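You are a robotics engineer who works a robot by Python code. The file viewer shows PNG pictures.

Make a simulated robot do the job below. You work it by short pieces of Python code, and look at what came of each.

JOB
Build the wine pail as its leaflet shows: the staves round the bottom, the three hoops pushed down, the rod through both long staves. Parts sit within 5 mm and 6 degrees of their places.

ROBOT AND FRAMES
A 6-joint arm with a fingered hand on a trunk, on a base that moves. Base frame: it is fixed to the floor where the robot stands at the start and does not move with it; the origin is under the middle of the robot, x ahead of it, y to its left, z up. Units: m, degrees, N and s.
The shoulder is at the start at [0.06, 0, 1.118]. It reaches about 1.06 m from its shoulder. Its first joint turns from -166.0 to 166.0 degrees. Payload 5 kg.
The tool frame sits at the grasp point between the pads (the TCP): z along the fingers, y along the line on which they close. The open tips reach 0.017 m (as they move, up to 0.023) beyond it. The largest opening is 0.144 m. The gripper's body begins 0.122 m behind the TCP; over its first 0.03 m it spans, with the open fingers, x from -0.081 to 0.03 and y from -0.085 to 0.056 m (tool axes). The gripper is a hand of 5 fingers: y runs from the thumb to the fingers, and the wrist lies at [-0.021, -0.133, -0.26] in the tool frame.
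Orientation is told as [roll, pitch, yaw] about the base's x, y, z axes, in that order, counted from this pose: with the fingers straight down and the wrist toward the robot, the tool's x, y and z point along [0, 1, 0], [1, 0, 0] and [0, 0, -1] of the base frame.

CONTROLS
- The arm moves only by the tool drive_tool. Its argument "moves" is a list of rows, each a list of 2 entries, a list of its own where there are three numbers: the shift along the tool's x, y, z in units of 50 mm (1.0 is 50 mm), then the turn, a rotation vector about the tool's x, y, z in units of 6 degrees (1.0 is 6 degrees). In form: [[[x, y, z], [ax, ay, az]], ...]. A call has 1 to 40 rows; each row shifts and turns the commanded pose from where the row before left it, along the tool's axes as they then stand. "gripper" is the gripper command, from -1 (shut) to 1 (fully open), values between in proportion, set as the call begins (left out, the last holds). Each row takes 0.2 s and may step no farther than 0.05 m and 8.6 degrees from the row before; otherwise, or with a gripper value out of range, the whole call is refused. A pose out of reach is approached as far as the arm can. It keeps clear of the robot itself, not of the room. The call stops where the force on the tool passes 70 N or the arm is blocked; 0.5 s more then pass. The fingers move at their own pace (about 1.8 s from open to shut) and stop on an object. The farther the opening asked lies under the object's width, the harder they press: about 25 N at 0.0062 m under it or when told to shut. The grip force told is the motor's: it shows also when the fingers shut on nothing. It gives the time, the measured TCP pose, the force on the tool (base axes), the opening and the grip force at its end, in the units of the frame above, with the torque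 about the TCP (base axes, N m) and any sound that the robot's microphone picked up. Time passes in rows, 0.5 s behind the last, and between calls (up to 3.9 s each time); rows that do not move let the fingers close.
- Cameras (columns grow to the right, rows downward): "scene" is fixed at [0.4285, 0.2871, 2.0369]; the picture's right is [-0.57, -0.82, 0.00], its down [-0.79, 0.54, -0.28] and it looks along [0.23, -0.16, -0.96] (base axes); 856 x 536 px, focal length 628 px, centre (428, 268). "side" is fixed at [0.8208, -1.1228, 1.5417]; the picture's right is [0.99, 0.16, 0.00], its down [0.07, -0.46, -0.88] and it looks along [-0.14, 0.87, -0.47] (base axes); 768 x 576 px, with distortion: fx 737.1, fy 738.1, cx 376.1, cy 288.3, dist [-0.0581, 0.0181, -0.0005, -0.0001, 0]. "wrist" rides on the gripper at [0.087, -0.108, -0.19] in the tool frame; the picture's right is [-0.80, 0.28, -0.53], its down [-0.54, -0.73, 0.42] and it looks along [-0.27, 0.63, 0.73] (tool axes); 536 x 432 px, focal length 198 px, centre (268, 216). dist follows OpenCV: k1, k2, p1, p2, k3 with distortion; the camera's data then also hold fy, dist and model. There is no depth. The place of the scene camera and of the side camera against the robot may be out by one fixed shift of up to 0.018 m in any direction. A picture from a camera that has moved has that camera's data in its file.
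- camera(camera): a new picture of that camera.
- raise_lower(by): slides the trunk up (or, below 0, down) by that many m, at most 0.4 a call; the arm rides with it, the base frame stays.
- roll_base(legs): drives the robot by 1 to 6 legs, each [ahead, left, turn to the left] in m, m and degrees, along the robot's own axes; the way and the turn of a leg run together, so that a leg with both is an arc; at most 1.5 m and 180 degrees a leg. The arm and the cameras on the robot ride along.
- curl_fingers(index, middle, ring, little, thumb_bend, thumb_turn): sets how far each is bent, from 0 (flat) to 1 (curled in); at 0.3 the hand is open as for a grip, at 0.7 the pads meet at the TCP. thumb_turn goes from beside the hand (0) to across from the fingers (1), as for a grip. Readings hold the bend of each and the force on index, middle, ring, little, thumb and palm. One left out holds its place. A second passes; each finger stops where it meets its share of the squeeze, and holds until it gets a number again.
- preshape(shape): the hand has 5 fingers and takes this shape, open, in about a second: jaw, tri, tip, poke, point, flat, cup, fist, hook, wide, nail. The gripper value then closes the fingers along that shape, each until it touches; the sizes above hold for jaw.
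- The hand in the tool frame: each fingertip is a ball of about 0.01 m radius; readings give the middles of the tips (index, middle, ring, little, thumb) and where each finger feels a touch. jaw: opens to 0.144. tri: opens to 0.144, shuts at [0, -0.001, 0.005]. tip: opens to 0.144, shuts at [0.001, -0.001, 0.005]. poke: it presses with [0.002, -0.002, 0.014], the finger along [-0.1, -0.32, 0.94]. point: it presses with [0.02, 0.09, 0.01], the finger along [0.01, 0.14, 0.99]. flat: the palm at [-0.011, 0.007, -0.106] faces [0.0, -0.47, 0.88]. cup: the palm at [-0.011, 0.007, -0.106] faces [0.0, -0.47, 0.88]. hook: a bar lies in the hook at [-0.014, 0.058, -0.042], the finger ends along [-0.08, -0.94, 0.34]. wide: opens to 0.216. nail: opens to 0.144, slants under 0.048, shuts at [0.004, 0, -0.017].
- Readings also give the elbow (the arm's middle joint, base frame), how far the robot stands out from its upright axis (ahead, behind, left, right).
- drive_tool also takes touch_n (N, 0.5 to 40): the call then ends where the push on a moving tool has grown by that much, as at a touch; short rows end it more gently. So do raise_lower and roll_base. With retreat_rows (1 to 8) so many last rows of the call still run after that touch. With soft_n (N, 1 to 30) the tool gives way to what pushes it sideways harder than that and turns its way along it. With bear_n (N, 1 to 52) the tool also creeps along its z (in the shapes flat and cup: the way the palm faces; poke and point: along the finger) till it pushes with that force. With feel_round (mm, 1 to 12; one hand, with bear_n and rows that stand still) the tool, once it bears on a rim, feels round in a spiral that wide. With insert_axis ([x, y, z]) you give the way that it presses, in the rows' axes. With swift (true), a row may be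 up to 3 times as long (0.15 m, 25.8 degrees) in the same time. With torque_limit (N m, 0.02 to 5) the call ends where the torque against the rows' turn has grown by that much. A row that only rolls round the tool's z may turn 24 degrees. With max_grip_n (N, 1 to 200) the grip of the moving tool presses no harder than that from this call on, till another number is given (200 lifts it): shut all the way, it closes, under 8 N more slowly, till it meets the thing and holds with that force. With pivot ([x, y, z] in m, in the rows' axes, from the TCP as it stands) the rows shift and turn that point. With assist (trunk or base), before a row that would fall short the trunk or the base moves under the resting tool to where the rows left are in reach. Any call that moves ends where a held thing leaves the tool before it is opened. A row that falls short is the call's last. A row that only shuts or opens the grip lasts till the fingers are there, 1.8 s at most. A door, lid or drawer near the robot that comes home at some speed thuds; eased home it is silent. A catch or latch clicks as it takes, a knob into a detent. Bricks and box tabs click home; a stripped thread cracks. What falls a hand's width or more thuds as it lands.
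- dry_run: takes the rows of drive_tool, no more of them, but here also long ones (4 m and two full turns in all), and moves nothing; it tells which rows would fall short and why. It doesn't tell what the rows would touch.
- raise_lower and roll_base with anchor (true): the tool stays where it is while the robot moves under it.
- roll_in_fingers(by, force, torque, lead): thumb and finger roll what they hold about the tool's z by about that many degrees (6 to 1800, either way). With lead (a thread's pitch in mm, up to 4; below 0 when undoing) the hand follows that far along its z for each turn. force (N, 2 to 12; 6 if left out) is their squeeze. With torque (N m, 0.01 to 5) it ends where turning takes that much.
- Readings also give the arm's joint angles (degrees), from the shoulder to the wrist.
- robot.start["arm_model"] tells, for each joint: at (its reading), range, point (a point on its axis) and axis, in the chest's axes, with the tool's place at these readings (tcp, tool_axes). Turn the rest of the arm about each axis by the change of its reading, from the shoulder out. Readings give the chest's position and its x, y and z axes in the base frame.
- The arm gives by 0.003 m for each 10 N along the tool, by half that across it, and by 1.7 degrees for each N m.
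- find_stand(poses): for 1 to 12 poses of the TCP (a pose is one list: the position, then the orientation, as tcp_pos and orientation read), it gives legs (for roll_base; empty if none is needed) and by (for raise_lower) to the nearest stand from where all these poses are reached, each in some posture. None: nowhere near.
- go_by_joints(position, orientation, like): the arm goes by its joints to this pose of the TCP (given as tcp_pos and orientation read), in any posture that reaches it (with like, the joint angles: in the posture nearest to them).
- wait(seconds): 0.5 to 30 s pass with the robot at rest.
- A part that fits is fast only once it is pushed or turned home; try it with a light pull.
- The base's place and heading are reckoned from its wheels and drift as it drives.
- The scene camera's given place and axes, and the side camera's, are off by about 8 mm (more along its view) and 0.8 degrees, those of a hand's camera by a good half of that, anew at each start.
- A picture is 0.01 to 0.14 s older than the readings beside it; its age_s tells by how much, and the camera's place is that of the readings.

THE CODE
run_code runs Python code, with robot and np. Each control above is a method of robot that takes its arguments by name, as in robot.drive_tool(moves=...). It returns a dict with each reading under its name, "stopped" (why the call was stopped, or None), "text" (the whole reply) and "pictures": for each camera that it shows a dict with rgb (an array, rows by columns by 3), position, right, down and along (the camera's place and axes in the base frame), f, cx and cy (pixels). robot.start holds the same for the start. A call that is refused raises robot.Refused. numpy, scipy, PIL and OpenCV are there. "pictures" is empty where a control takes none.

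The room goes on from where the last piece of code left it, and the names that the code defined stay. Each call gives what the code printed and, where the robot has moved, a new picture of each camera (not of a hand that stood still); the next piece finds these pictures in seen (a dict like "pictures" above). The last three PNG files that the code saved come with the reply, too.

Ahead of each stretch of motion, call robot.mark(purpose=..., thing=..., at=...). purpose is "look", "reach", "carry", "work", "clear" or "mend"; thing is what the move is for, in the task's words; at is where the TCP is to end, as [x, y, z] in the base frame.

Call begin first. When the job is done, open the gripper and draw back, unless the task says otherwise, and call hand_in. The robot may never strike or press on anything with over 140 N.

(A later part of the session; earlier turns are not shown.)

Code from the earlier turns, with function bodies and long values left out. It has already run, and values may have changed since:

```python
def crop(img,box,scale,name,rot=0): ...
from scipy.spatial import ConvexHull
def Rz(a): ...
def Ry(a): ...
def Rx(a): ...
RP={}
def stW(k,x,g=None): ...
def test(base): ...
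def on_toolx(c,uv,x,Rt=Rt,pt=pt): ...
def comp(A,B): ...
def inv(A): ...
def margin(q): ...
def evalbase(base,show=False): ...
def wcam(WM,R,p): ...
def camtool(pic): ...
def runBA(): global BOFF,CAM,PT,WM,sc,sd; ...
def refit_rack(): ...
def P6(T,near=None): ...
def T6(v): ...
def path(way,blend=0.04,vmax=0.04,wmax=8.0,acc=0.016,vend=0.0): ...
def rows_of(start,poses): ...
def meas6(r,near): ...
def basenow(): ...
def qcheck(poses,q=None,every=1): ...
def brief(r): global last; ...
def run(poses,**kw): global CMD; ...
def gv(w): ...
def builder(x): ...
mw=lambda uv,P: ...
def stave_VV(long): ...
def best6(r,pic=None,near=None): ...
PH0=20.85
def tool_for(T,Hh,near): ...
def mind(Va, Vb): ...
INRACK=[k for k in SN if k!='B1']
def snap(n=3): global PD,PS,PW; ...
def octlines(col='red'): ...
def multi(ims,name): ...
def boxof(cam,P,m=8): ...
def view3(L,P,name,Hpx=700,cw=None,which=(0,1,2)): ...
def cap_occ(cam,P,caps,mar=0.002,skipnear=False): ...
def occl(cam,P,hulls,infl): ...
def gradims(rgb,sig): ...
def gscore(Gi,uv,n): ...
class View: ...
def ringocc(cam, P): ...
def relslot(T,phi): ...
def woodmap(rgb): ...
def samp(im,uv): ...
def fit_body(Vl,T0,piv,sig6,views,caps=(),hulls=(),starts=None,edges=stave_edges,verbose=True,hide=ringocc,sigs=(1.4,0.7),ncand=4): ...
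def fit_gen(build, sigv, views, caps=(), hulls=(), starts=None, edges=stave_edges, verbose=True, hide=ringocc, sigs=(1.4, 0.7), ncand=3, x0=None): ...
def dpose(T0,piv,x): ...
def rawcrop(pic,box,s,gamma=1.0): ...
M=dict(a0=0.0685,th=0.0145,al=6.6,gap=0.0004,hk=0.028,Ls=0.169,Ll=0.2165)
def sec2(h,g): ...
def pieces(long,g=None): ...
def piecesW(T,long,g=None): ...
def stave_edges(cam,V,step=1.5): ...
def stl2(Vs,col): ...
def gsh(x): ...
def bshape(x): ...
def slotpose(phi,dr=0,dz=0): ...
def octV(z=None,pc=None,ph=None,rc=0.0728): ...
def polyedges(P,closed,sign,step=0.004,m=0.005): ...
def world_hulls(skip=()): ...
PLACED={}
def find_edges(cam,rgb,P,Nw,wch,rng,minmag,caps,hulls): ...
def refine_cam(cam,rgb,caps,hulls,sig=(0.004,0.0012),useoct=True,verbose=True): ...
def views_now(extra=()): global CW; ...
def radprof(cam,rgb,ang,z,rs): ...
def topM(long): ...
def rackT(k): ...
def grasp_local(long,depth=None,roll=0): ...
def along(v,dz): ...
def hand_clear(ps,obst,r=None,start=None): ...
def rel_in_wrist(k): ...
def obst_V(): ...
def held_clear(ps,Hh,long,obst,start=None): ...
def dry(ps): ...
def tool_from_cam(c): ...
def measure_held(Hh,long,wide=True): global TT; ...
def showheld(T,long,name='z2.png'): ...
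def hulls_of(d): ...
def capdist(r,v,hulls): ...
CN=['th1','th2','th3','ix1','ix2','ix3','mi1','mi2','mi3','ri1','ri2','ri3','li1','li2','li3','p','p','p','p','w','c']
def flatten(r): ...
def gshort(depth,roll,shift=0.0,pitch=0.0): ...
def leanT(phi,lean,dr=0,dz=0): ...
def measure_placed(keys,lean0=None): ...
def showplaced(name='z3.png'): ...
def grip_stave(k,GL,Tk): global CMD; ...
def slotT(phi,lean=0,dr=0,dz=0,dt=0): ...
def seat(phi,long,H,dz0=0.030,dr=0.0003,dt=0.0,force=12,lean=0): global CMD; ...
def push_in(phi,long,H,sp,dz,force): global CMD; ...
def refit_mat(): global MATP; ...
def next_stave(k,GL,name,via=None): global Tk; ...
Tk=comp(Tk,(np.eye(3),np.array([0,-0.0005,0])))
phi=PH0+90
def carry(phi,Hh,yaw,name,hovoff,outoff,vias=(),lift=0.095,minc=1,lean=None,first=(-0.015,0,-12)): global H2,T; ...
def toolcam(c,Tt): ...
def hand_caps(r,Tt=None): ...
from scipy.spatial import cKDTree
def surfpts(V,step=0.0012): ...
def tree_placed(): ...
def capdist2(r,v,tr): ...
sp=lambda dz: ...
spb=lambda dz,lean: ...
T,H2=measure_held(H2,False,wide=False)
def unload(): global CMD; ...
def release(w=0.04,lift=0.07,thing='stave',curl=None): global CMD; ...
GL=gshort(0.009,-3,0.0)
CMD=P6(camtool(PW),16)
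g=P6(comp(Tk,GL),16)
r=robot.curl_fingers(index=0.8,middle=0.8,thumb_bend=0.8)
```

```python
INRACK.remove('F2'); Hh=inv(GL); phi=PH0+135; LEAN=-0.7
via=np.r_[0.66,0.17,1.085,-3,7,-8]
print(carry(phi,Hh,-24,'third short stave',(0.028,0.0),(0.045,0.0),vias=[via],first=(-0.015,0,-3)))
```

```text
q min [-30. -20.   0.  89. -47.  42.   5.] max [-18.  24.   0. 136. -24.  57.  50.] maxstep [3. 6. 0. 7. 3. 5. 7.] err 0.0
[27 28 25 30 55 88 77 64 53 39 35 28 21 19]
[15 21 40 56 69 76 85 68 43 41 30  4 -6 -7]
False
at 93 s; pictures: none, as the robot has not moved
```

```python
def hand_clear2(ps,r=None,start=None):
    tr=cKDTree(np.concatenate([surfpts(piecesW(T_,lg)[1]) for T_,lg in PLACED.values()]+[surfpts(stW(k,RP[k]),0.002) for k in INRACK]))
    out=[];nm=[]
    for a,b in zip(np.r_[[CMD if start is None else start],ps[:-1]],ps):
        d=np.minimum(capdist2(r or last,(a+b)/2,tr),capdist2(r or last,b,tr)); out.append(d.min()); nm.append(CN[d.argmin()])
    out=np.array(out); print('hand',out.round().astype(int),nm[out.argmin()]); return out
def carry(phi,Hh,yaw,name,hovoff,outoff,vias=(),lift=0.095,minc=1,first=(-0.015,0,-12),hz=0.037,oz=0.088):
    global T,H2
    hov=tool_for(slotT(phi,LEAN,hovoff[0],hz,hovoff[1]),Hh,yaw)
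    out=tool_for(slotT(phi,LEAN,outoff[0],oz,outoff[1]),Hh,yaw); out[5]+=4*np.sign(16-yaw)
    up=Rz(16)@Ry(7.9)@np.array([0,0,1.])
    W=[CMD,CMD+np.r_[up*0.04,0,0,0],CMD+np.r_[first[0],first[1],lift,0,0,first[2]]]+list(vias)+[out,hov]
    ps=path(W,blend=[0.02,0.04]+[0.08]*len(vias)+[0.04]); Q=qcheck(ps)
    a=held_clear(ps,Hh,False,obst_V()); print(a); b=hand_clear2(ps)
    if a.min()>minc and b.min()>minc and dry(ps):
        robot.mark(purpose='carry',thing=name,at=list(tool_for(slotpose(phi),Hh,yaw)[:3]))
        r=run(ps); print(r['fingertips'])
        snap(); T,H2=measure_held(Hh,False,'very'); print(relslot(T,phi)); showheld(T,False); return True
    return False
def measure_held(Hh,long,wide=True):
    global TT
    Tt=T6(best6(last,PW)); T0=comp(Tt,Hh); piv=inv(Hh)[1]
    vs=views_now([ConvexHull(V).equations for V in piecesW(T0,long)])
    TT=tool_from_cam(CW); T0=comp(TT,Hh); bm=8 if wide=='very' else 3
    st=[np.array([0,c,0,a,b,0.]) for a in np.arange(-5,5.1,0.7) for b in np.arange(-bm,bm+.1,0.5) for c in(-3,0,3)] if wide else [np.array([0,0,0,a,b,0.]) for a in(-0.6,0,0.6) for b in(-0.5,0,0.5)]
    x=fit_gen(lambda x:piecesW(dpose(T0,piv,x),long),[2,3,2.5,3,bm*0.7,2] if wide else [1.2,1.2,1.2,1,1,1],vs,hand_caps(last,TT),world_hulls(),st,edges=stave_edges)
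    T=dpose(T0,piv,x); return T,comp(inv(TT),T)
print(carry(phi,Hh,-24,'third short stave',(0.03,0.003),(0.05,0.01),vias=[via],first=(-0.015,0,-3),hz=0.078,oz=0.095))
```

```text
q min [-30. -20.   0.  89. -46.  42.   5.] max [-19.  24.   0. 133. -24.  59.  44.] maxstep [3. 6. 0. 7. 4. 5. 7.] err 0.0
[27 28 25 31 57 90 76 63 54 41 38 27 21]
hand [ 22  32  55  78  97 116 109  81  53  45  44  23  16] mi1
t 97.0 stop None | tcp [0.6184, 0.0397, 1.06] [-2.7, 6.1, -24.0] | F [-0.2, 0.3, -1.6] T [0.01, 0.0, -0.04] | w 0.0169 grip 17.9 [11.2, 6.7, 0.0, 0.1, 17.9, 0.0] | q [-19.0, -18.6, 0.0, 132.7, -45.3, 56.1, 44.0]
   touch : [[0.01, 0.0073, 0.0027], [-0.0148, 0.0058, -0.0009], None, None, [0.0032, -0.0072, 0.0022]]
   joints allow a turn about the tool's z of : [190.0, -150.0]
  meas-cmd [ 1.1  0.6 -2.1  0.3  0.1  0.1]
[[0.0094, 0.0152, 0.0024], [-0.0141, 0.0134, -0.0001], [-0.0465, 0.1312, -0.0275], [-0.0741, 0.1011, -0.0459], [0.0028, -0.016, 0.0045]]
cam [ 0.    0.06 -0.08] [ 0.4 -0.1 -0.4] [(76, -0.01, 0.1), (27, -0.05, 0.06)]
fit [ 2.97  2.04  1.92 -3.35 -5.69 -2.74] [-364.7, -364.7, -364.6] -344.5 [27, 30, 20, 127, 100]
[-13.73  -3.63  77.25  -2.92  -6.32  -2.43]
True
at 97 s; pictures: scene, wrist, side, z2.png
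```

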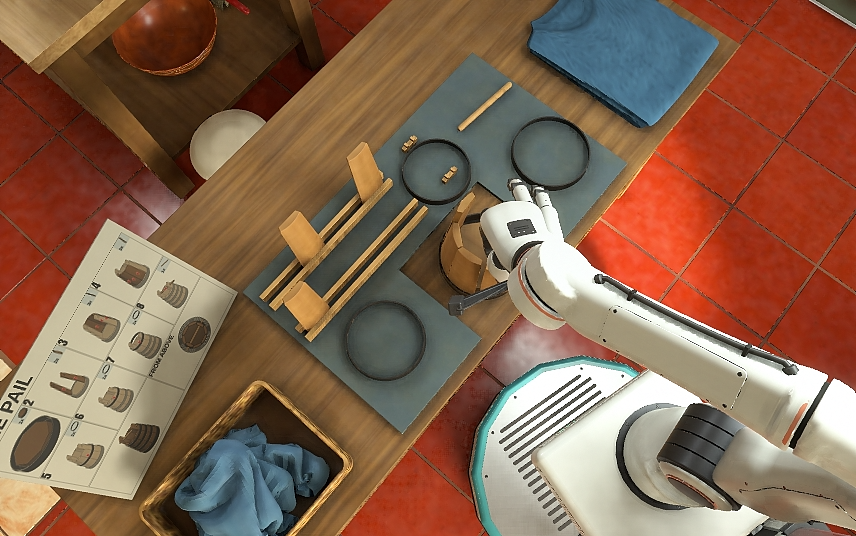

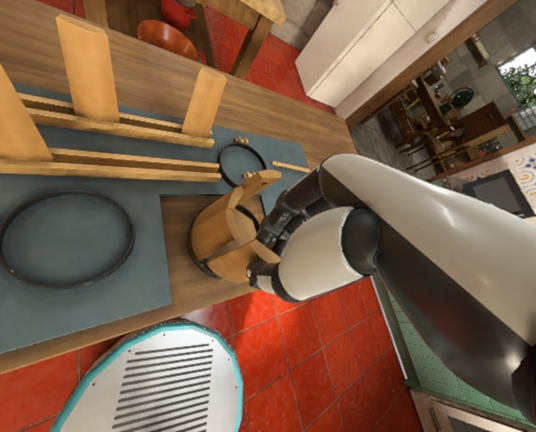

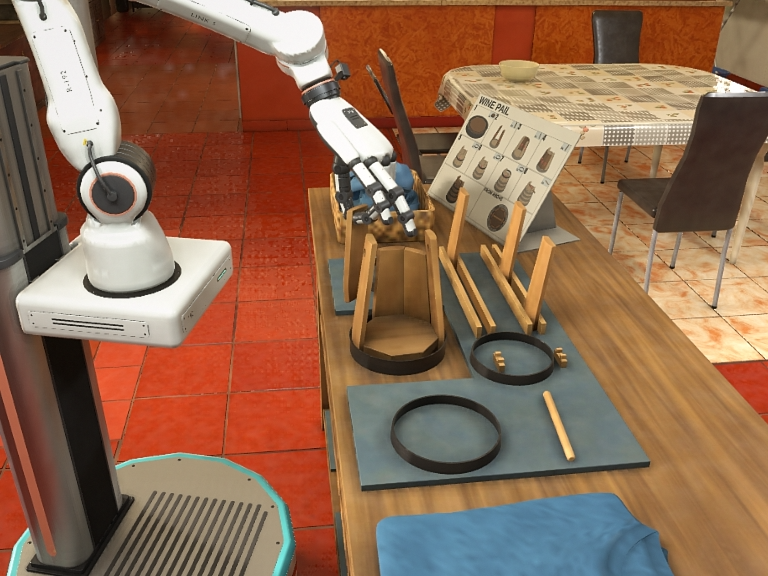

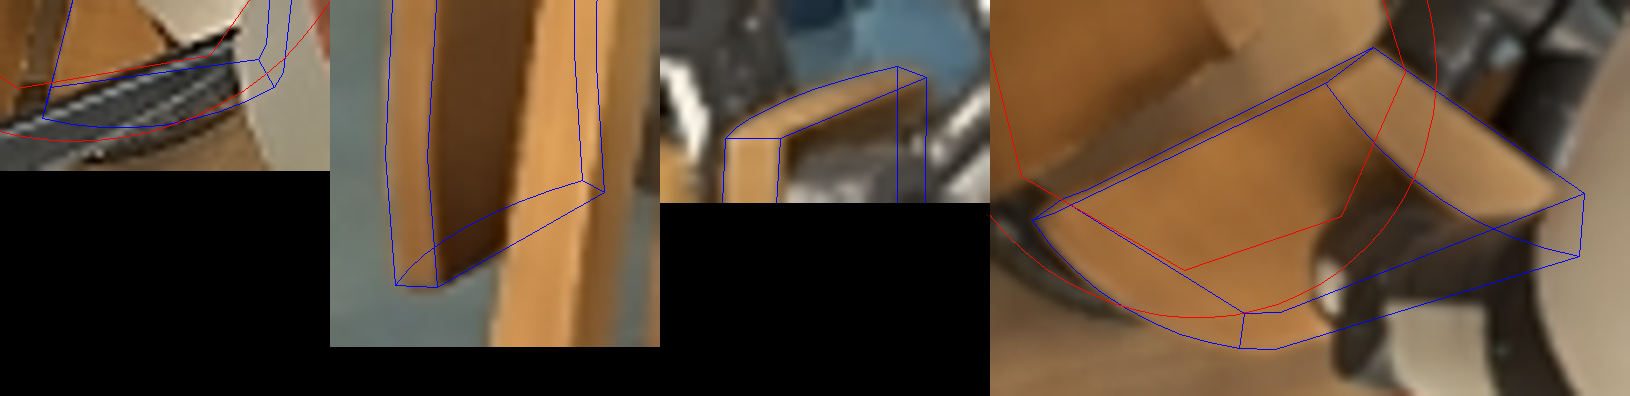

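```python
CMD=P6(TT,CMD[5])
a=tool_for(slotT(phi,-0.8,0.007,0.062,0.001),H2,-24); b=tool_for(slotT(phi,-0.8,0.003,0.034,0.0005),H2,-24); c=tool_for(slotT(phi,-0.8,0.0003,0.0,0.0003),H2,-24)
ps=path([CMD,a,b],blend=0.012,vmax=0.012,acc=0.008,wmax=3); qcheck(np.r_[ps,[c]])
h=held_clear(np.r_[ps,[c]],H2,False,obst_V()); print(h); d=hand_clear2(np.r_[ps,[(b+c)/2,c]])
if h[:-1].min()>=0 and d.min()>0:
    r=run(ps); print(r['fingertips'])
    snap(); T,H2=measure_held(H2,False,False); print(relslot(T,phi)); showheld(T,False)
```

```text
q min [-17. -18.   0. 131. -43.  39.  31.] max [-10.  -8.   0. 135. -32.  55.  42.] maxstep [4. 3. 0. 2. 6. 6. 6.] err 0.0
[2 3 2 1 1 1 0]
hand [10  2 -6 -7 -7 -6 -6 -5] mi1
at 97 s; pictures: none, as the robot has not moved
```

```python
Ri,pi_=inv(H2); print('tips in stave frame',(np.array(last['fingertips'])[[0,1,4]]@Ri.T+pi_)-topM(False))
tr=tree_placed(); OV=obst_V()
def slotT2(phi,lean,roll,dr,dz,dt): return comp(slotT(phi,lean,dr,dz,dt),(Rx(roll),np.array([0,0,0.012])-Rx(roll)@np.array([0,0,0.012])))
def ev(lean,roll,dr,dz,dt):
    Ts=slotT2(phi,lean,roll,dr,dz,dt); v=tool_for(Ts,H2,-24); d=capdist2(last,v,tr)
    return d.min(),min(mind(V,W) for V in piecesW(Ts,False) for W in OV)*1000,CN[d.argmin()]
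for dz,drs in((0.06,(0.004,0.008,0.012)),(0.045,(0.004,0.008,0.012)),(0.03,(0.0003,)),(0.015,(0.0003,)),(0.0,(0.0003,))):
  for dr in drs:
    best=[]
    for lean in(-3,-2,-1,0,1,2):
        o=[(ev(lean,roll,dr,dz,dt),roll,dt) for roll in(0,-0.5,-1,-1.5) for dt in((0.0003,) if dr<0.001 else (0,0.3*dr))]
        o=[q for q in o if q[0][1]>-0.3]
        if o: q=max(o,key=lambda q:q[0][0]); best.append((lean,round(float(q[0][0]),1),round(float(q[0][1]),1),q[1],round(q[2]*1000,1)))
    print(dz,dr,best)
```

```text
tips in stave frame [[ 0.0051  0.0082 -0.0162]
 [ 0.0052 -0.0154 -0.0136]
 [-0.0254 -0.0002 -0.0117]]
0.06 0.004 [(-3, -2.4, 0.3, -1.5, 1.2), (-2, -2.8, 0.2, -1.5, 1.2), (-1, -3.1, 0.1, -1.5, 1.2), (0, -3.4, -0.0, -1.5, 1.2), (1, -3.6, -0.1, -1.5, 1.2)]
0.06 0.008 [(-3, -0.8, 0.6, -1.5, 2.4), (-2, -1.2, 0.5, -1.5, 2.4), (-1, -1.5, 0.4, -1.5, 2.4), (0, -1.8, 0.3, -1.5, 2.4), (1, -2.0, 0.6, -1.5, 2.4), (2, -2.3, 1.4, -1.5, 2.4)]
0.06 0.012 [(-3, 0.6, 1.5, -1.5, 3.6), (-2, 0.4, 2.3, -1.5, 3.6), (-1, 0.1, 3.1, -1.5, 3.6), (0, -0.2, 3.8, -1.5, 3.6), (1, -0.5, 4.6, -1.5, 3.6), (2, -0.7, 5.4, -1.5, 3.6)]
0.045 0.004 [(-3, -3.2, 0.6, -1.5, 0), (-2, -2.2, -0.0, -1.5, 1.2), (-1, -2.5, 0.2, -1.5, 1.2), (0, -2.7, 0.1, -1.5, 1.2)]
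0.045 0.008 [(-3, -0.4, 0.8, -1.5, 2.4), (-2, -0.7, 0.7, -1.5, 2.4), (-1, -0.9, 0.6, -1.5, 2.4), (0, -1.1, 0.5, -1.5, 2.4), (1, -1.3, 0.4, -1.5, 2.4), (2, -1.5, 0.8, -1.5, 2.4)]
0.045 0.012 [(-3, 1.1, 2.3, -1.5, 3.6), (-2, 0.9, 2.8, -1.5, 3.6), (-1, 0.7, 3.3, -1.5, 3.6), (0, 0.5, 3.8, -1.5, 3.6), (1, 0.3, 4.3, -1.5, 3.6), (2, 0.1, 4.8, -1.5, 3.6)]
0.03 0.0003 [(-3, -3.7, -0.2, -1, 0.3), (-2, -5.2, -0.0, -0.5, 0.3), (-1, -6.6, -0.2, 0, 0.3)]
0.015 0.0003 [(-3, -3.0, -0.1, -1, 0.3), (-2, -4.4, 0.1, -0.5, 0.3), (-1, -5.7, -0.1, 0, 0.3)]
0.0 0.0003 [(-3, -2.2, 0.0, -1, 0.3), (-2, -3.7, 0.2, -0.5, 0.3), (-1, -4.1, 0.0, 0, 0.3)]
at 97 s; pictures: none, as the robot has not moved
```

```python
W=[CMD]+[tool_for(slotT2(phi,*a),H2,-24) for a in [(-1.5,-1.5,0.014,0.066,0.0042),(-1.5,-1.5,0.010,0.044,0.003),(-1.2,-0.6,0.0025,0.032,0.0008)]]
ps=path(W,blend=0.008,vmax=0.010,acc=0.007,wmax=3)
h=held_clear(ps,H2,False,obst_V()); print(h); d=hand_clear2(ps)
r=run(ps,touch_n=6); print(r['fingertips'])
snap(); T,H2=measure_held(H2,False,True); print(relslot(T,phi)); showheld(T,False)
measure_placed([201,111])
```

```text
[ 3  3  3  2  1  0 -1]
hand [10  5  1  0 -1 -3 -5] mi1
t 99.6 stop None | tcp [0.6393, 0.0273, 1.0154] [0.0, 11.4, -21.3] | F [-0.5, 0.4, -0.4] T [0.03, 0.01, 0.0] | w 0.0169 grip 18.2 [11.3, 7.0, 0.0, 0.0, 18.0, 0.1] | q [-10.8, -11.3, 0.0, 131.8, -32.9, 45.7, 34.2]
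   touch : [[0.0099, 0.0079, 0.0032], [-0.0144, 0.0058, 0.0], None, None, [0.0028, -0.0083, 0.0035]]
   joints allow a turn about the tool's z of : [200.0, -20.0]
  meas-cmd [ 2.   0.2  1.   0.1  0.3 -0.3]
[[0.0094, 0.0152, 0.0024], [-0.0141, 0.0134, -0.0001], [-0.0465, 0.1312, -0.0275], [-0.0741, 0.1011, -0.0459], [0.0028, -0.016, 0.0045]]
cam [-0.07  0.19 -0.18] [ 0.4  0.  -0.5] [(65, 0.04, 0.09), (15, -0.18, 0.18)]
fit [ 0.03  0.37 -0.23 -0.87 -0.3  -0.75] [-335.3, -335.3, -335.2] -336.8 [24, 23, 30, 10, 118, 100]
[-2.42 -0.63 33.51 -1.03 -1.12 -1.15]
cam [-0.07  0.19 -0.18] [ 0.4  0.  -0.5] [(65, 0.04, 0.09), (15, -0.18, 0.18)]
placed 201 [ 0.22  0.63  0.07  0.17 -0.97  0.79]
placed 111 [ 0.51  0.23 -0.95  0.63 -0.28  2.52]
at 100 s; pictures: scene, wrist, side, z2.png
```

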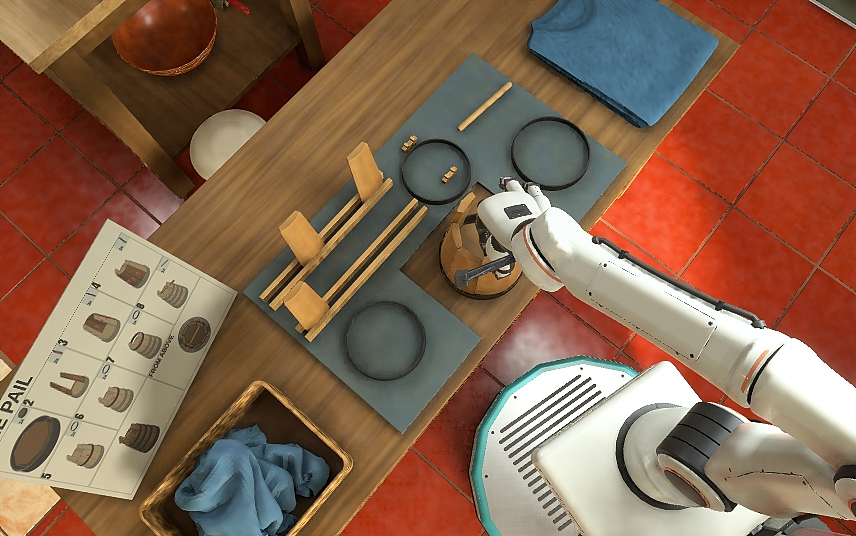

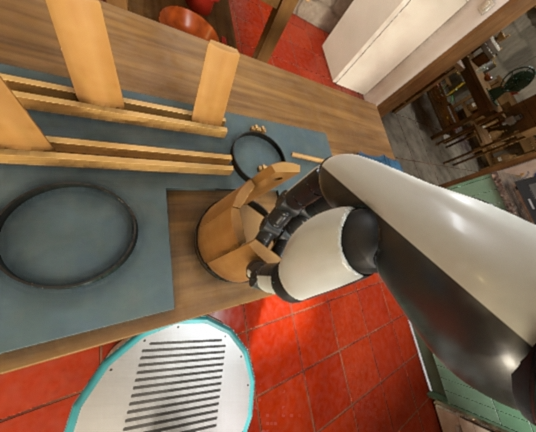

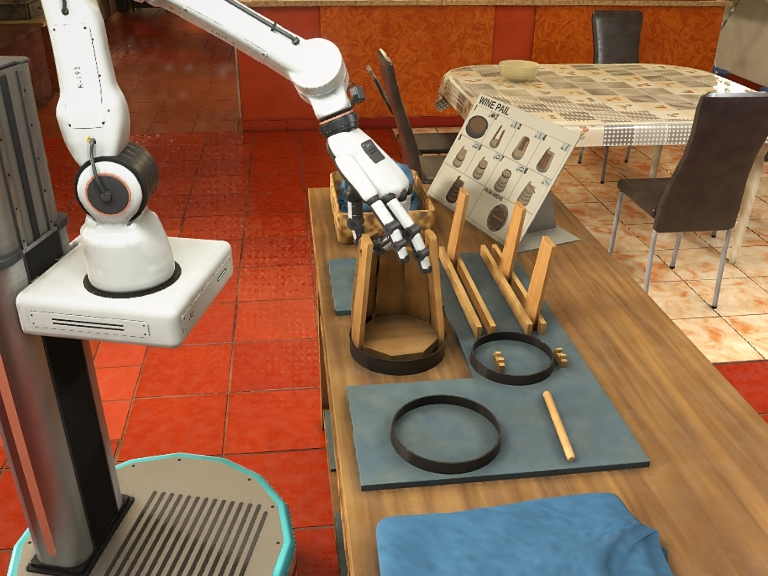

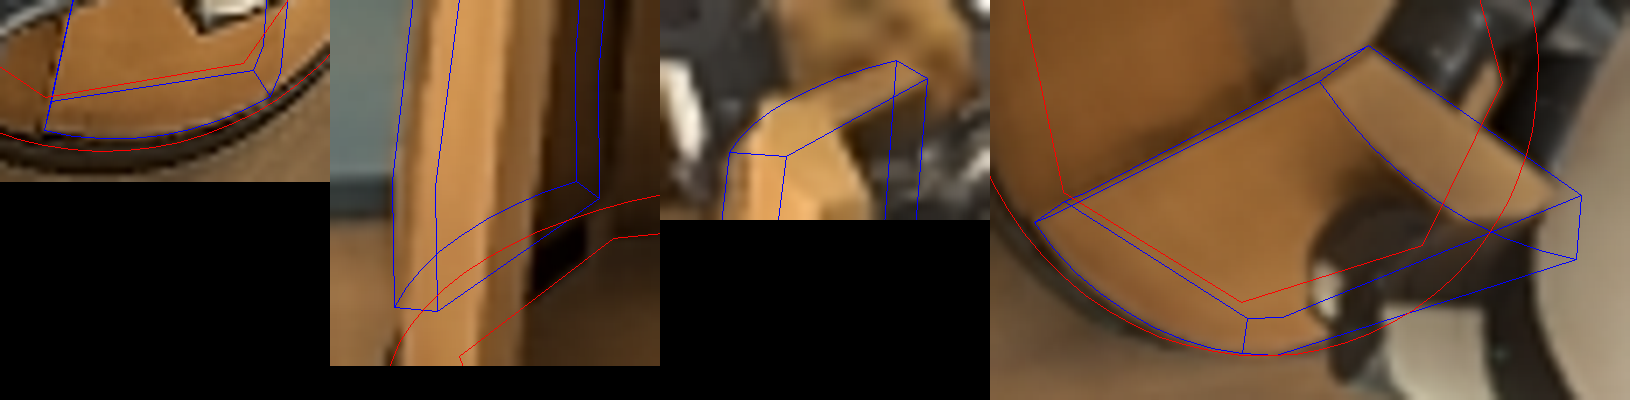

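```python
PLACED[111]=(slotT(PH0+90,0.3,0.0009),False); PLACED[66]=(slotT(PH0+45,0.4,0.0009),False)
CMD=P6(TT,CMD[5])
sp=lambda dz: slotT2(phi,-0.8,-0.6,0.0004,dz,0.0002)
r=run(path([CMD,tool_for(sp(0.029),H2,-24)],vmax=0.004,acc=0.004))
snap(); T,H2=measure_held(H2,False,False); e=relslot(T,phi); print(e)
if abs(e[0]+0.3)<1.5 and abs(e[1])<2:
    T,H2,ok=push_in(phi,False,H2,sp,0.027,16); print(ok)
showheld(T,False); print(last['fingertips'])
```

```text
t 100.5 stop None | tcp [0.6416, 0.0262, 1.0119] [0.4, 11.5, -19.8] | F [0.1, -0.5, -0.1] T [0.01, 0.0, 0.01] | w 0.0169 grip 18.3 [11.1, 6.9, 0.0, 0.1, 18.1, 0.1] | q [-9.8, -10.7, 0.0, 131.8, -31.2, 44.0, 31.8]
   touch : [[0.0101, 0.0081, 0.0033], [-0.0143, 0.0058, -0.0001], None, None, [0.0024, -0.0081, 0.0031]]
   joints allow a turn about the tool's z of : [200.0, -20.0]
  meas-cmd [ 1.8  1.2  0.3 -0.4 -0.3  0.2]
cam [ 0.04  0.21 -0.14] [-0.   0.4 -0.3] [(62, -0.02, 0.08), (13, -0.07, 0.07)]
fit [ 0.02 -0.08 -0.08 -0.25  0.55 -0.18] [-322.9, -322.9, -322.8] -338.3 [24, 23, 31, 11, 91, 97]
[ 0.08 -1.25 29.25 -1.07 -0.53  0.1 ]
t 103.0 stop None | tcp [0.6414, 0.024, 0.9814] [1.1, 11.2, -19.8] | F [0.1, -2.5, 12.7] T [0.04, 0.03, -0.01] | w 0.0166 grip 21.1 [12.2, 8.3, 0.0, 0.0, 21.0, 0.0] | q [-9.4, -8.2, 0.0, 134.6, -31.5, 37.3, 36.5]
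   touch : [[0.0103, 0.008, 0.0017], [-0.0143, 0.0048, -0.0004], None, None, [0.0032, -0.0082, 0.0032]]
   joints allow a turn about the tool's z of : [200.0, -10.0]
  meas-cmd [ 1.6 -1.   6.7  0.1 -0.  -0. ]
cam [-0.01  0.18 -0.07] [-0.1  0.2  0.1] [(63, 0.02, 0.11), (11, -0.12, 0.12)]
fit [-0.16 -0.03  0.8  -0.57  0.76 -0.58] [-105.8, -105.5, -105.5] -136.8 [1, 7, 48, 101]
after [-0.75 -1.01 -0.97 -0.9  -0.18 -0.45]
True
[[0.0094, 0.0152, 0.0024], [-0.015, 0.0127, -0.0012], [-0.0465, 0.1312, -0.0275], [-0.0741, 0.1011, -0.0459], [0.0028, -0.016, 0.0045]]
at 103 s; pictures: scene, wrist, side, z2.png
```

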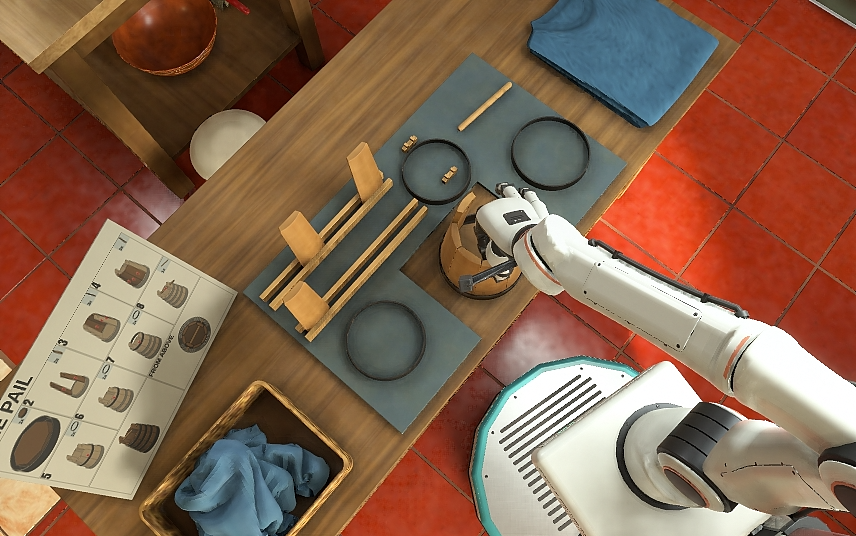

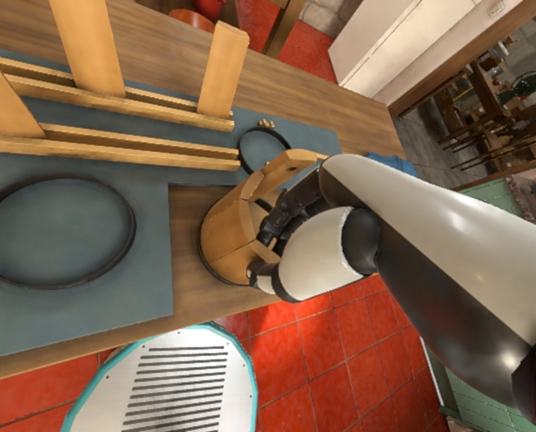

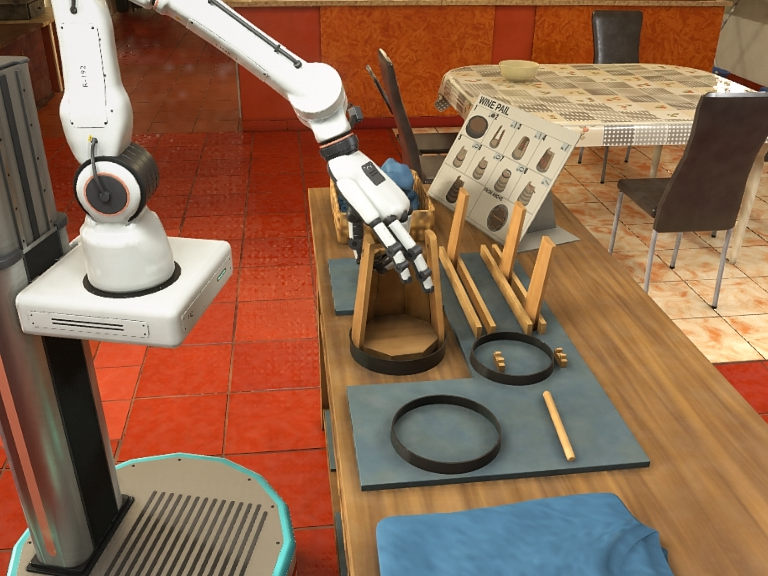

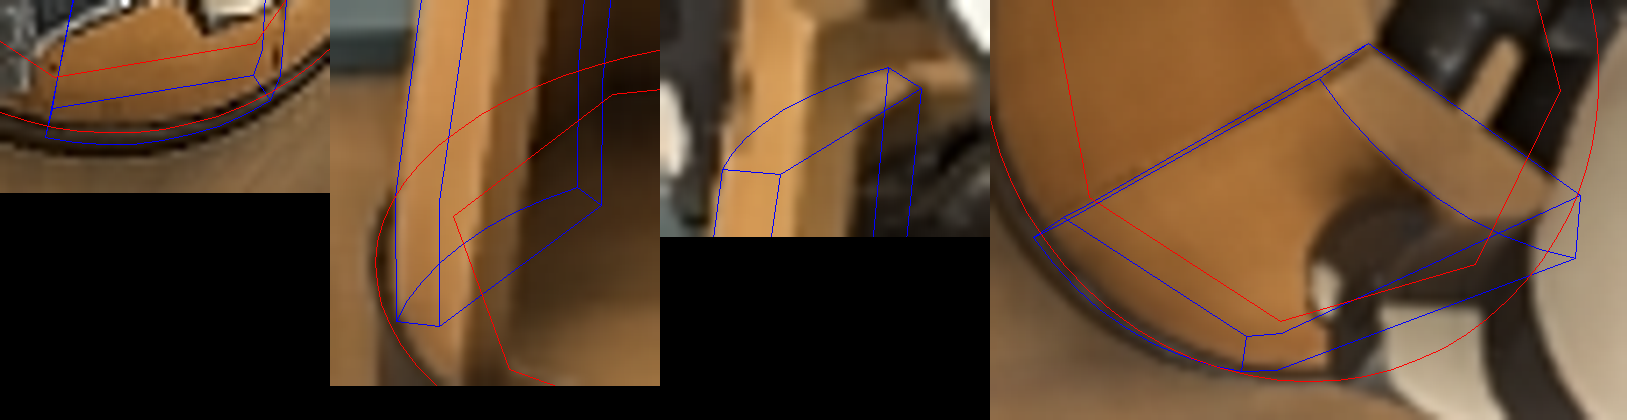

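```python
PLACED[156]=(slotT(phi,0.2,0.0005),False); PLACED[201]=(slotT(PH0+180,0.7,-0.0002),True)
run(np.array([CMD+np.r_[0,0,0.0055,0,0,0]]))
robot.mark(purpose='clear',thing='third short stave',at=list(CMD[:3]+[0.01,0,0.1]))
r=robot.curl_fingers(index=0.6,middle=0.6,thumb_bend=0.6); brief(r); print(r['bend'],r['fingertips'])
f=np.array(r['fingertips'])
if min(f[0,1],f[1,1])>0.019 and f[4,1]<-0.022 and max(r['finger forces'])<1:
    CMD=meas6(last,CMD[5]); ax=Rz(phi+180)@Ry(M['al'])@np.array([0,0,1.]); top=CMD+np.r_[ax*0.10,0,-3,0]
    ps=path([CMD,top],vend=0.015); hand_clear2(ps); run(ps); print(last['fingertips'])
    GL=gshort(0.009,-3,0.0045)
    print(next_stave('B0',GL,'fourth short stave'))
```

```text
t 103.6 stop None | tcp [0.6406, 0.0254, 0.9811] [1.0, 11.2, -19.6] | F [0.2, -0.2, 2.1] T [-0.03, -0.01, 0.09] | w 0.0167 grip 19.1 [11.3, 7.7, 0.0, 0.0, 18.9, 0.1] | q [-9.6, -8.5, 0.0, 134.7, -31.6, 37.8, 36.3]
   touch : [[0.0103, 0.0078, 0.0018], [-0.0142, 0.0053, -0.0002], None, None, [0.0024, -0.0082, 0.0028]]
   joints allow a turn about the tool's z of : [200.0, -10.0]
  meas-cmd [ 0.8  0.4  0.9 -0.  -0.   0.2]
t 104.9 stop None | tcp [0.6412, 0.0254, 0.9807] [0.9, 11.4, -19.8] | F [-0.3, 0.0, -0.3] T [0.0, -0.01, -0.02] | w 0.0414 grip 0.1 [0.0, 0.0, 0.0, 0.0, 0.0, 0.0] | q [-9.7, -8.3, 0.0, 134.6, -31.7, 37.8, 36.6]
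   mean force : [0.01, -0.21, 0.02]
[0.61, 0.6, 0.0, 0.0, 0.48, 1.0] [[0.008, 0.0265, 0.0051], [-0.0161, 0.0281, 0.0047], [-0.0462, 0.1378, -0.034], [-0.0761, 0.1089, -0.0507], [-0.0011, -0.0284, 0.0047]]
hand [ 7  7  6  6 18] mi1
t 106.4 stop None | tcp [0.6526, 0.019, 1.0789] [0.7, 8.4, -20.0] | F [0.3, 0.1, -0.1] T [-0.02, 0.02, 0.03] | w 0.0422 grip 0.0 [0.1, 0.0, 0.1, 0.0, 0.0, 0.0] | q [-9.7, -15.7, 0.0, 126.9, -32.7, 52.1, 27.0]
   joints allow a turn about the tool's z of : [200.0, -140.0]
  meas-cmd [ 0.8 -1.6 -1.1 -0.2  0.  -0.2]
[[0.008, 0.0265, 0.0051], [-0.0161, 0.0281, 0.0047], [-0.0462, 0.1378, -0.034], [-0.076, 0.1082, -0.0515], [-0.0011, -0.0284, 0.0047]]
q min [-10. -14.   0.  65. -32.  49. -22.] max [ -9.  39.   0. 126. -13.  56.  25.] maxstep [0. 7. 0. 9. 2. 3. 6.] err 0.0
[21 22 24 25 32 41 63 57 51 30 12  8]
t 109.8 stop None | tcp [0.9571, 0.1163, 1.0136] [-3.0, 8.1, 15.9] | F [0.1, -0.3, 1.1] T [0.03, 0.01, 0.03] | w 0.0422 grip 0.1 [0.1, 0.0, 0.1, 0.0, 0.0, 0.0] | q [-9.9, 38.4, 0.0, 67.9, -13.0, 51.9, -21.2]
   joints allow a turn about the tool's z of : [80.0, -50.0]
  meas-cmd [ 0.1 -3.3 -1.3  0.   0.1 -0. ]
cam [-0.14 -0.11 -0.06] [0.5 1.  0.4] [(60, -0.02, 0.16)]
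placed 201 [-0.14 -0.21  0.12 -0.24  0.89  1.17]
placed 21 [-0.61  1.37  0.31 -0.51  0.48 -1.52]
placed 66 [-1.66  0.51 -0.5  -0.36  0.65  0.08]
placed 111 [ 1.06 -0.62 -0.87 -0.4  -0.47  0.61]
placed 156 [ 0.68 -1.54 -0.66 -1.11 -0.47  0.38]
fit [-1.21 -0.83 -0.09 -0.09  0.27  0.01] [-138.1, -138.1] -133.3 [17, 108]
True
at 110 s; pictures: scene, wrist, side, z3.png, z2.png
```

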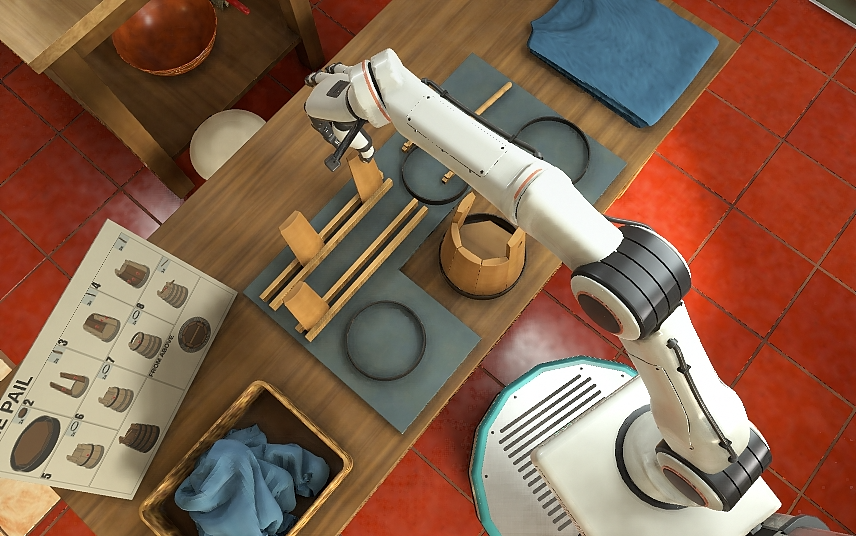

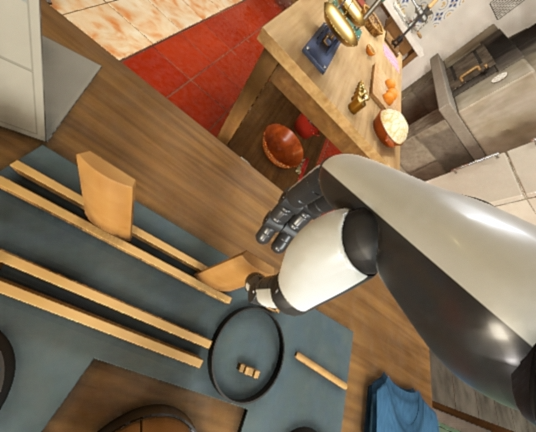

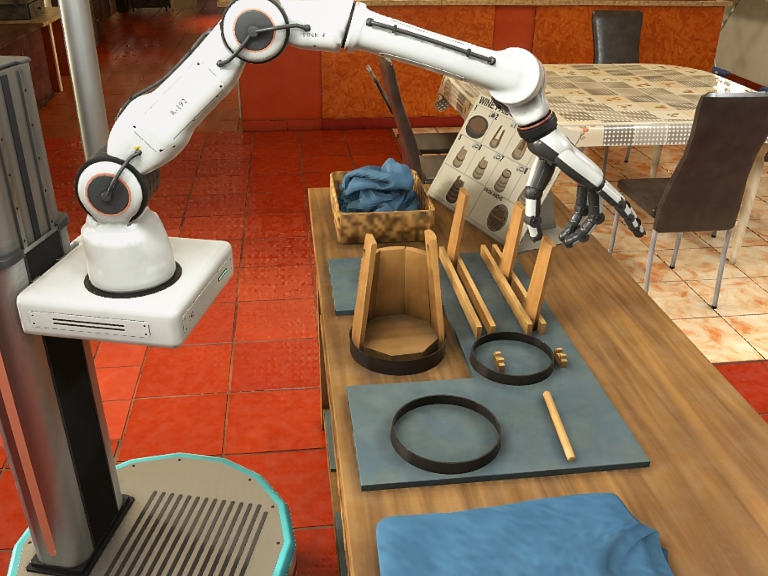

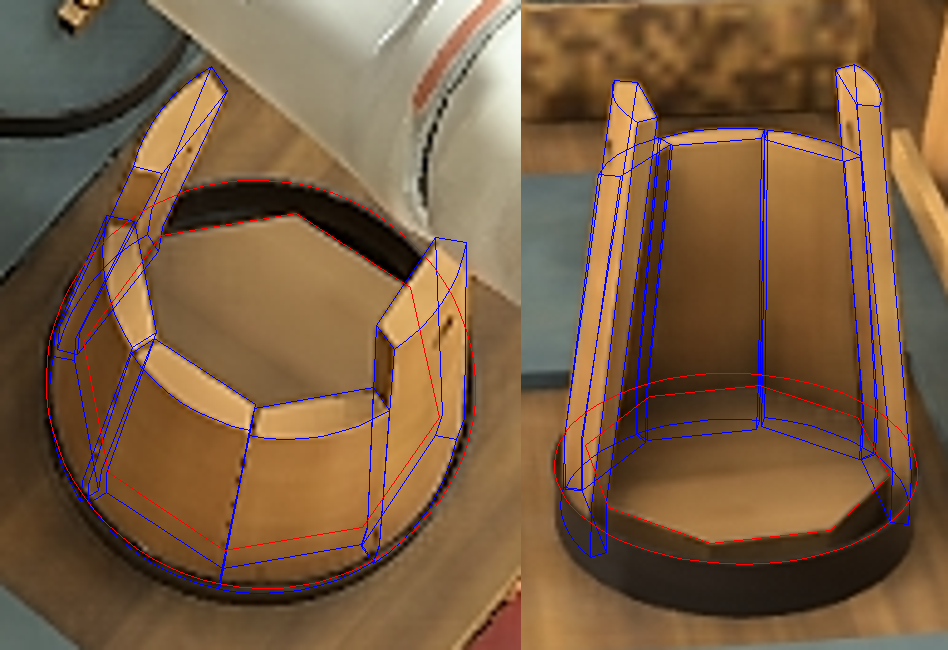

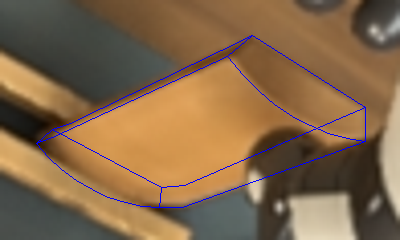

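```python
GL=(GL[0],GL[1]-np.array([0.0015,0,0]))
CMD=P6(camtool(PW),16); g=P6(comp(Tk,GL),16)
run(path([CMD,g],vmax=0.015,acc=0.012))
r=robot.curl_fingers(index=0.7,middle=0.7,thumb_bend=0.7); brief(r); print(r['bend'],r['fingertips'])
if r['finger forces'][4]<12:
    r=robot.wait(seconds=0.7); brief(r); print(r['bend'],r['fingertips'])
```

```text
t 110.8 stop None | tcp [0.952, 0.1183, 0.9909] [-3.0, 8.1, 15.9] | F [-0.3, -0.1, -0.1] T [-0.01, -0.02, -0.02] | w 0.0422 grip 0.0 [0.1, 0.0, 0.1, 0.0, 0.1, 0.0] | q [-10.0, 38.4, 0.0, 71.2, -11.8, 48.0, -20.0]
   joints allow a turn about the tool's z of : [80.0, -60.0]
  meas-cmd [ 0.8  1.2  0.7  0.1 -0.1 -0. ]
t 112.0 stop None | tcp [0.9542, 0.1188, 0.9919] [-3.0, 8.0, 16.0] | F [1.1, -1.0, 3.5] T [0.02, -0.04, 0.08] | w 0.0169 grip 12.2 [4.9, 7.3, 0.0, 0.0, 12.8, 0.0] | q [-10.0, 38.4, 0.0, 71.1, -11.7, 48.0, -20.3]
   mean force : [-0.46, 0.09, 0.77]
   touch : [[0.0097, 0.0088, 0.0073], [-0.0168, 0.0092, 0.008], None, None, [0.0001, -0.0046, 0.005]]
[0.64, 0.65, 0.0, 0.0, 0.7, 1.0] [[0.0095, 0.0171, 0.0066], [-0.0155, 0.0169, 0.0074], [-0.0462, 0.1378, -0.034], [-0.076, 0.1082, -0.0515], [0.0008, -0.0139, 0.0053]]
at 112 s; pictures: scene, wrist, side
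```

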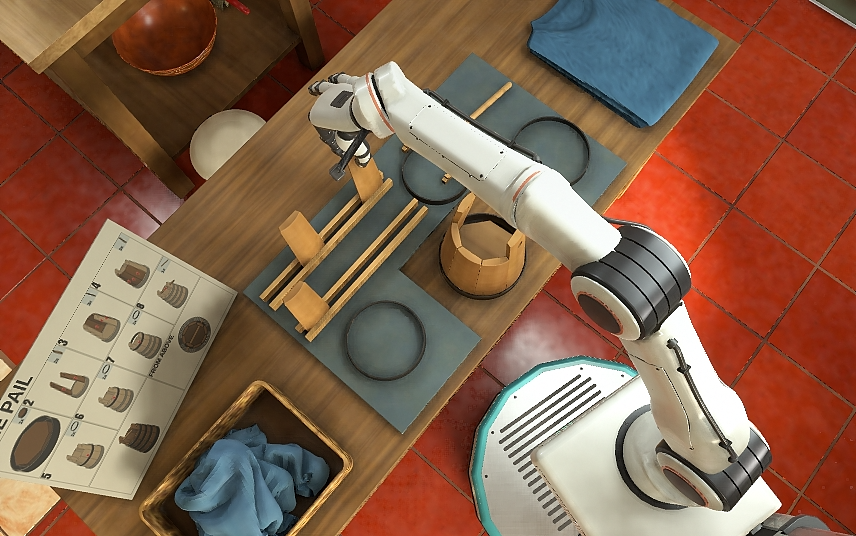

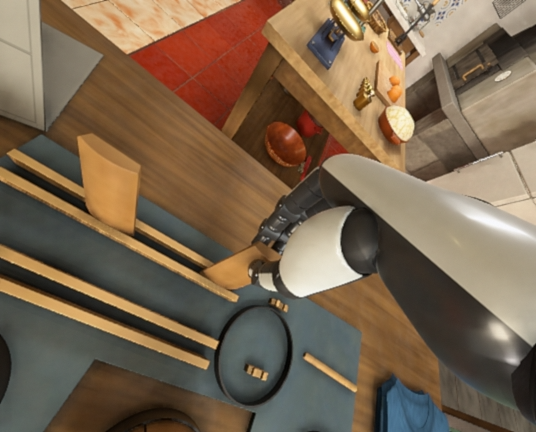

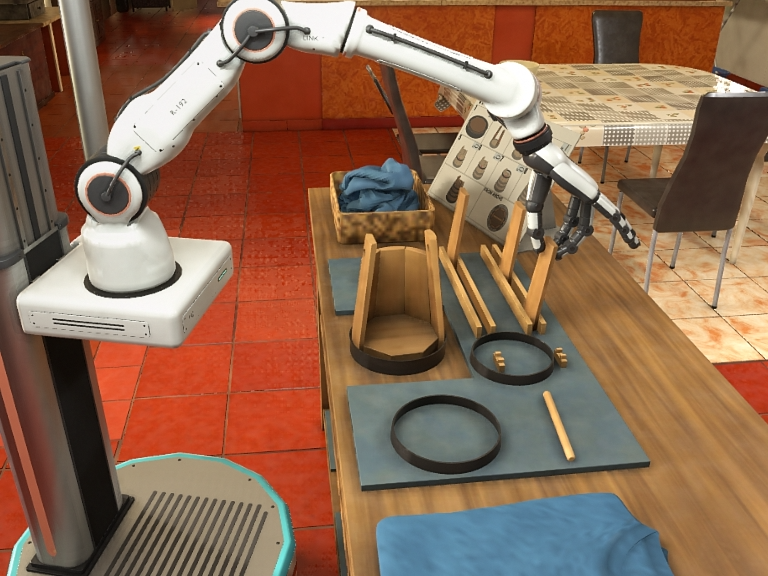

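```python
INRACK.remove('B0'); Hh=inv(GL); Hh=(Hh[0],Hh[1]+np.array([0,0.003,0])); phi=PH0+315; LEAN=-0.3
via=np.r_[0.835,0.0,1.10,-3,7,-75]
print(carry(phi,Hh,-204,'fourth short stave',(0.018,0.010),(0.04,0.012),vias=[via],first=(-0.02,-0.005,-8),hz=0.06,oz=0.105,lift=0.10))
```

```text
q min [-13.  24.   0.  52. -74.  50. -21.] max [  5.  42.   0.  79. -12. 158. 151.] maxstep [ 2.  4.  0.  6. 12. 10. 15.] err 0.0
[107 107 103 104 106 107  96  83  75  67  55  45  36  29  25  22  22  21  21  21  21  21  22  23  24  25  26  24  21  21  16  14]
hand [129 130 135 148 162 152 142 132 122 113 103  93  83  76  70  66  62  59  56  53  51  49  47  46  45  44  44  44  44  30  12   8] mi1
t 118.8 stop None | tcp [0.7667, -0.0452, 1.0449] [-2.9, 6.4, 155.6] | F [-0.6, -0.8, -1.2] T [0.0, -0.01, 0.0] | w 0.0173 grip 12.6 [7.2, 5.7, 0.0, 0.0, 12.3, 0.0] | q [4.7, 35.2, 0.0, 69.1, -34.7, 130.5, 151.2]
   touch : [[0.0104, 0.01, 0.0083], [-0.015, 0.0086, 0.0081], None, None, [0.0015, -0.0043, 0.0064]]
   joints allow a turn about the tool's z of : [20.0, -180.0]
  meas-cmd [ 0.1  1.8  0.5  0.1 -0.  -0.3]
[[0.0096, 0.019, 0.0087], [-0.0156, 0.0153, 0.0074], [-0.0462, 0.1378, -0.034], [-0.076, 0.1082, -0.0515], [0.0025, -0.0135, 0.0051]]
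cam [ 0.06  0.37 -0.27] [ 0.1 -1.3 -0.2] [(69, 0.05, 0.13), (46, 0.08, 0.11)]
fit [ 2.33  2.81 -1.65 -3.95  2.7  -7.65] [-408.7, -408.7, -408.6] -447.1 [43, 35, 3, 165, 118]
[-23.87   0.98  58.99  -3.77   2.26  -8.1 ]
True
at 119 s; pictures: scene, wrist, side, z2.png
```

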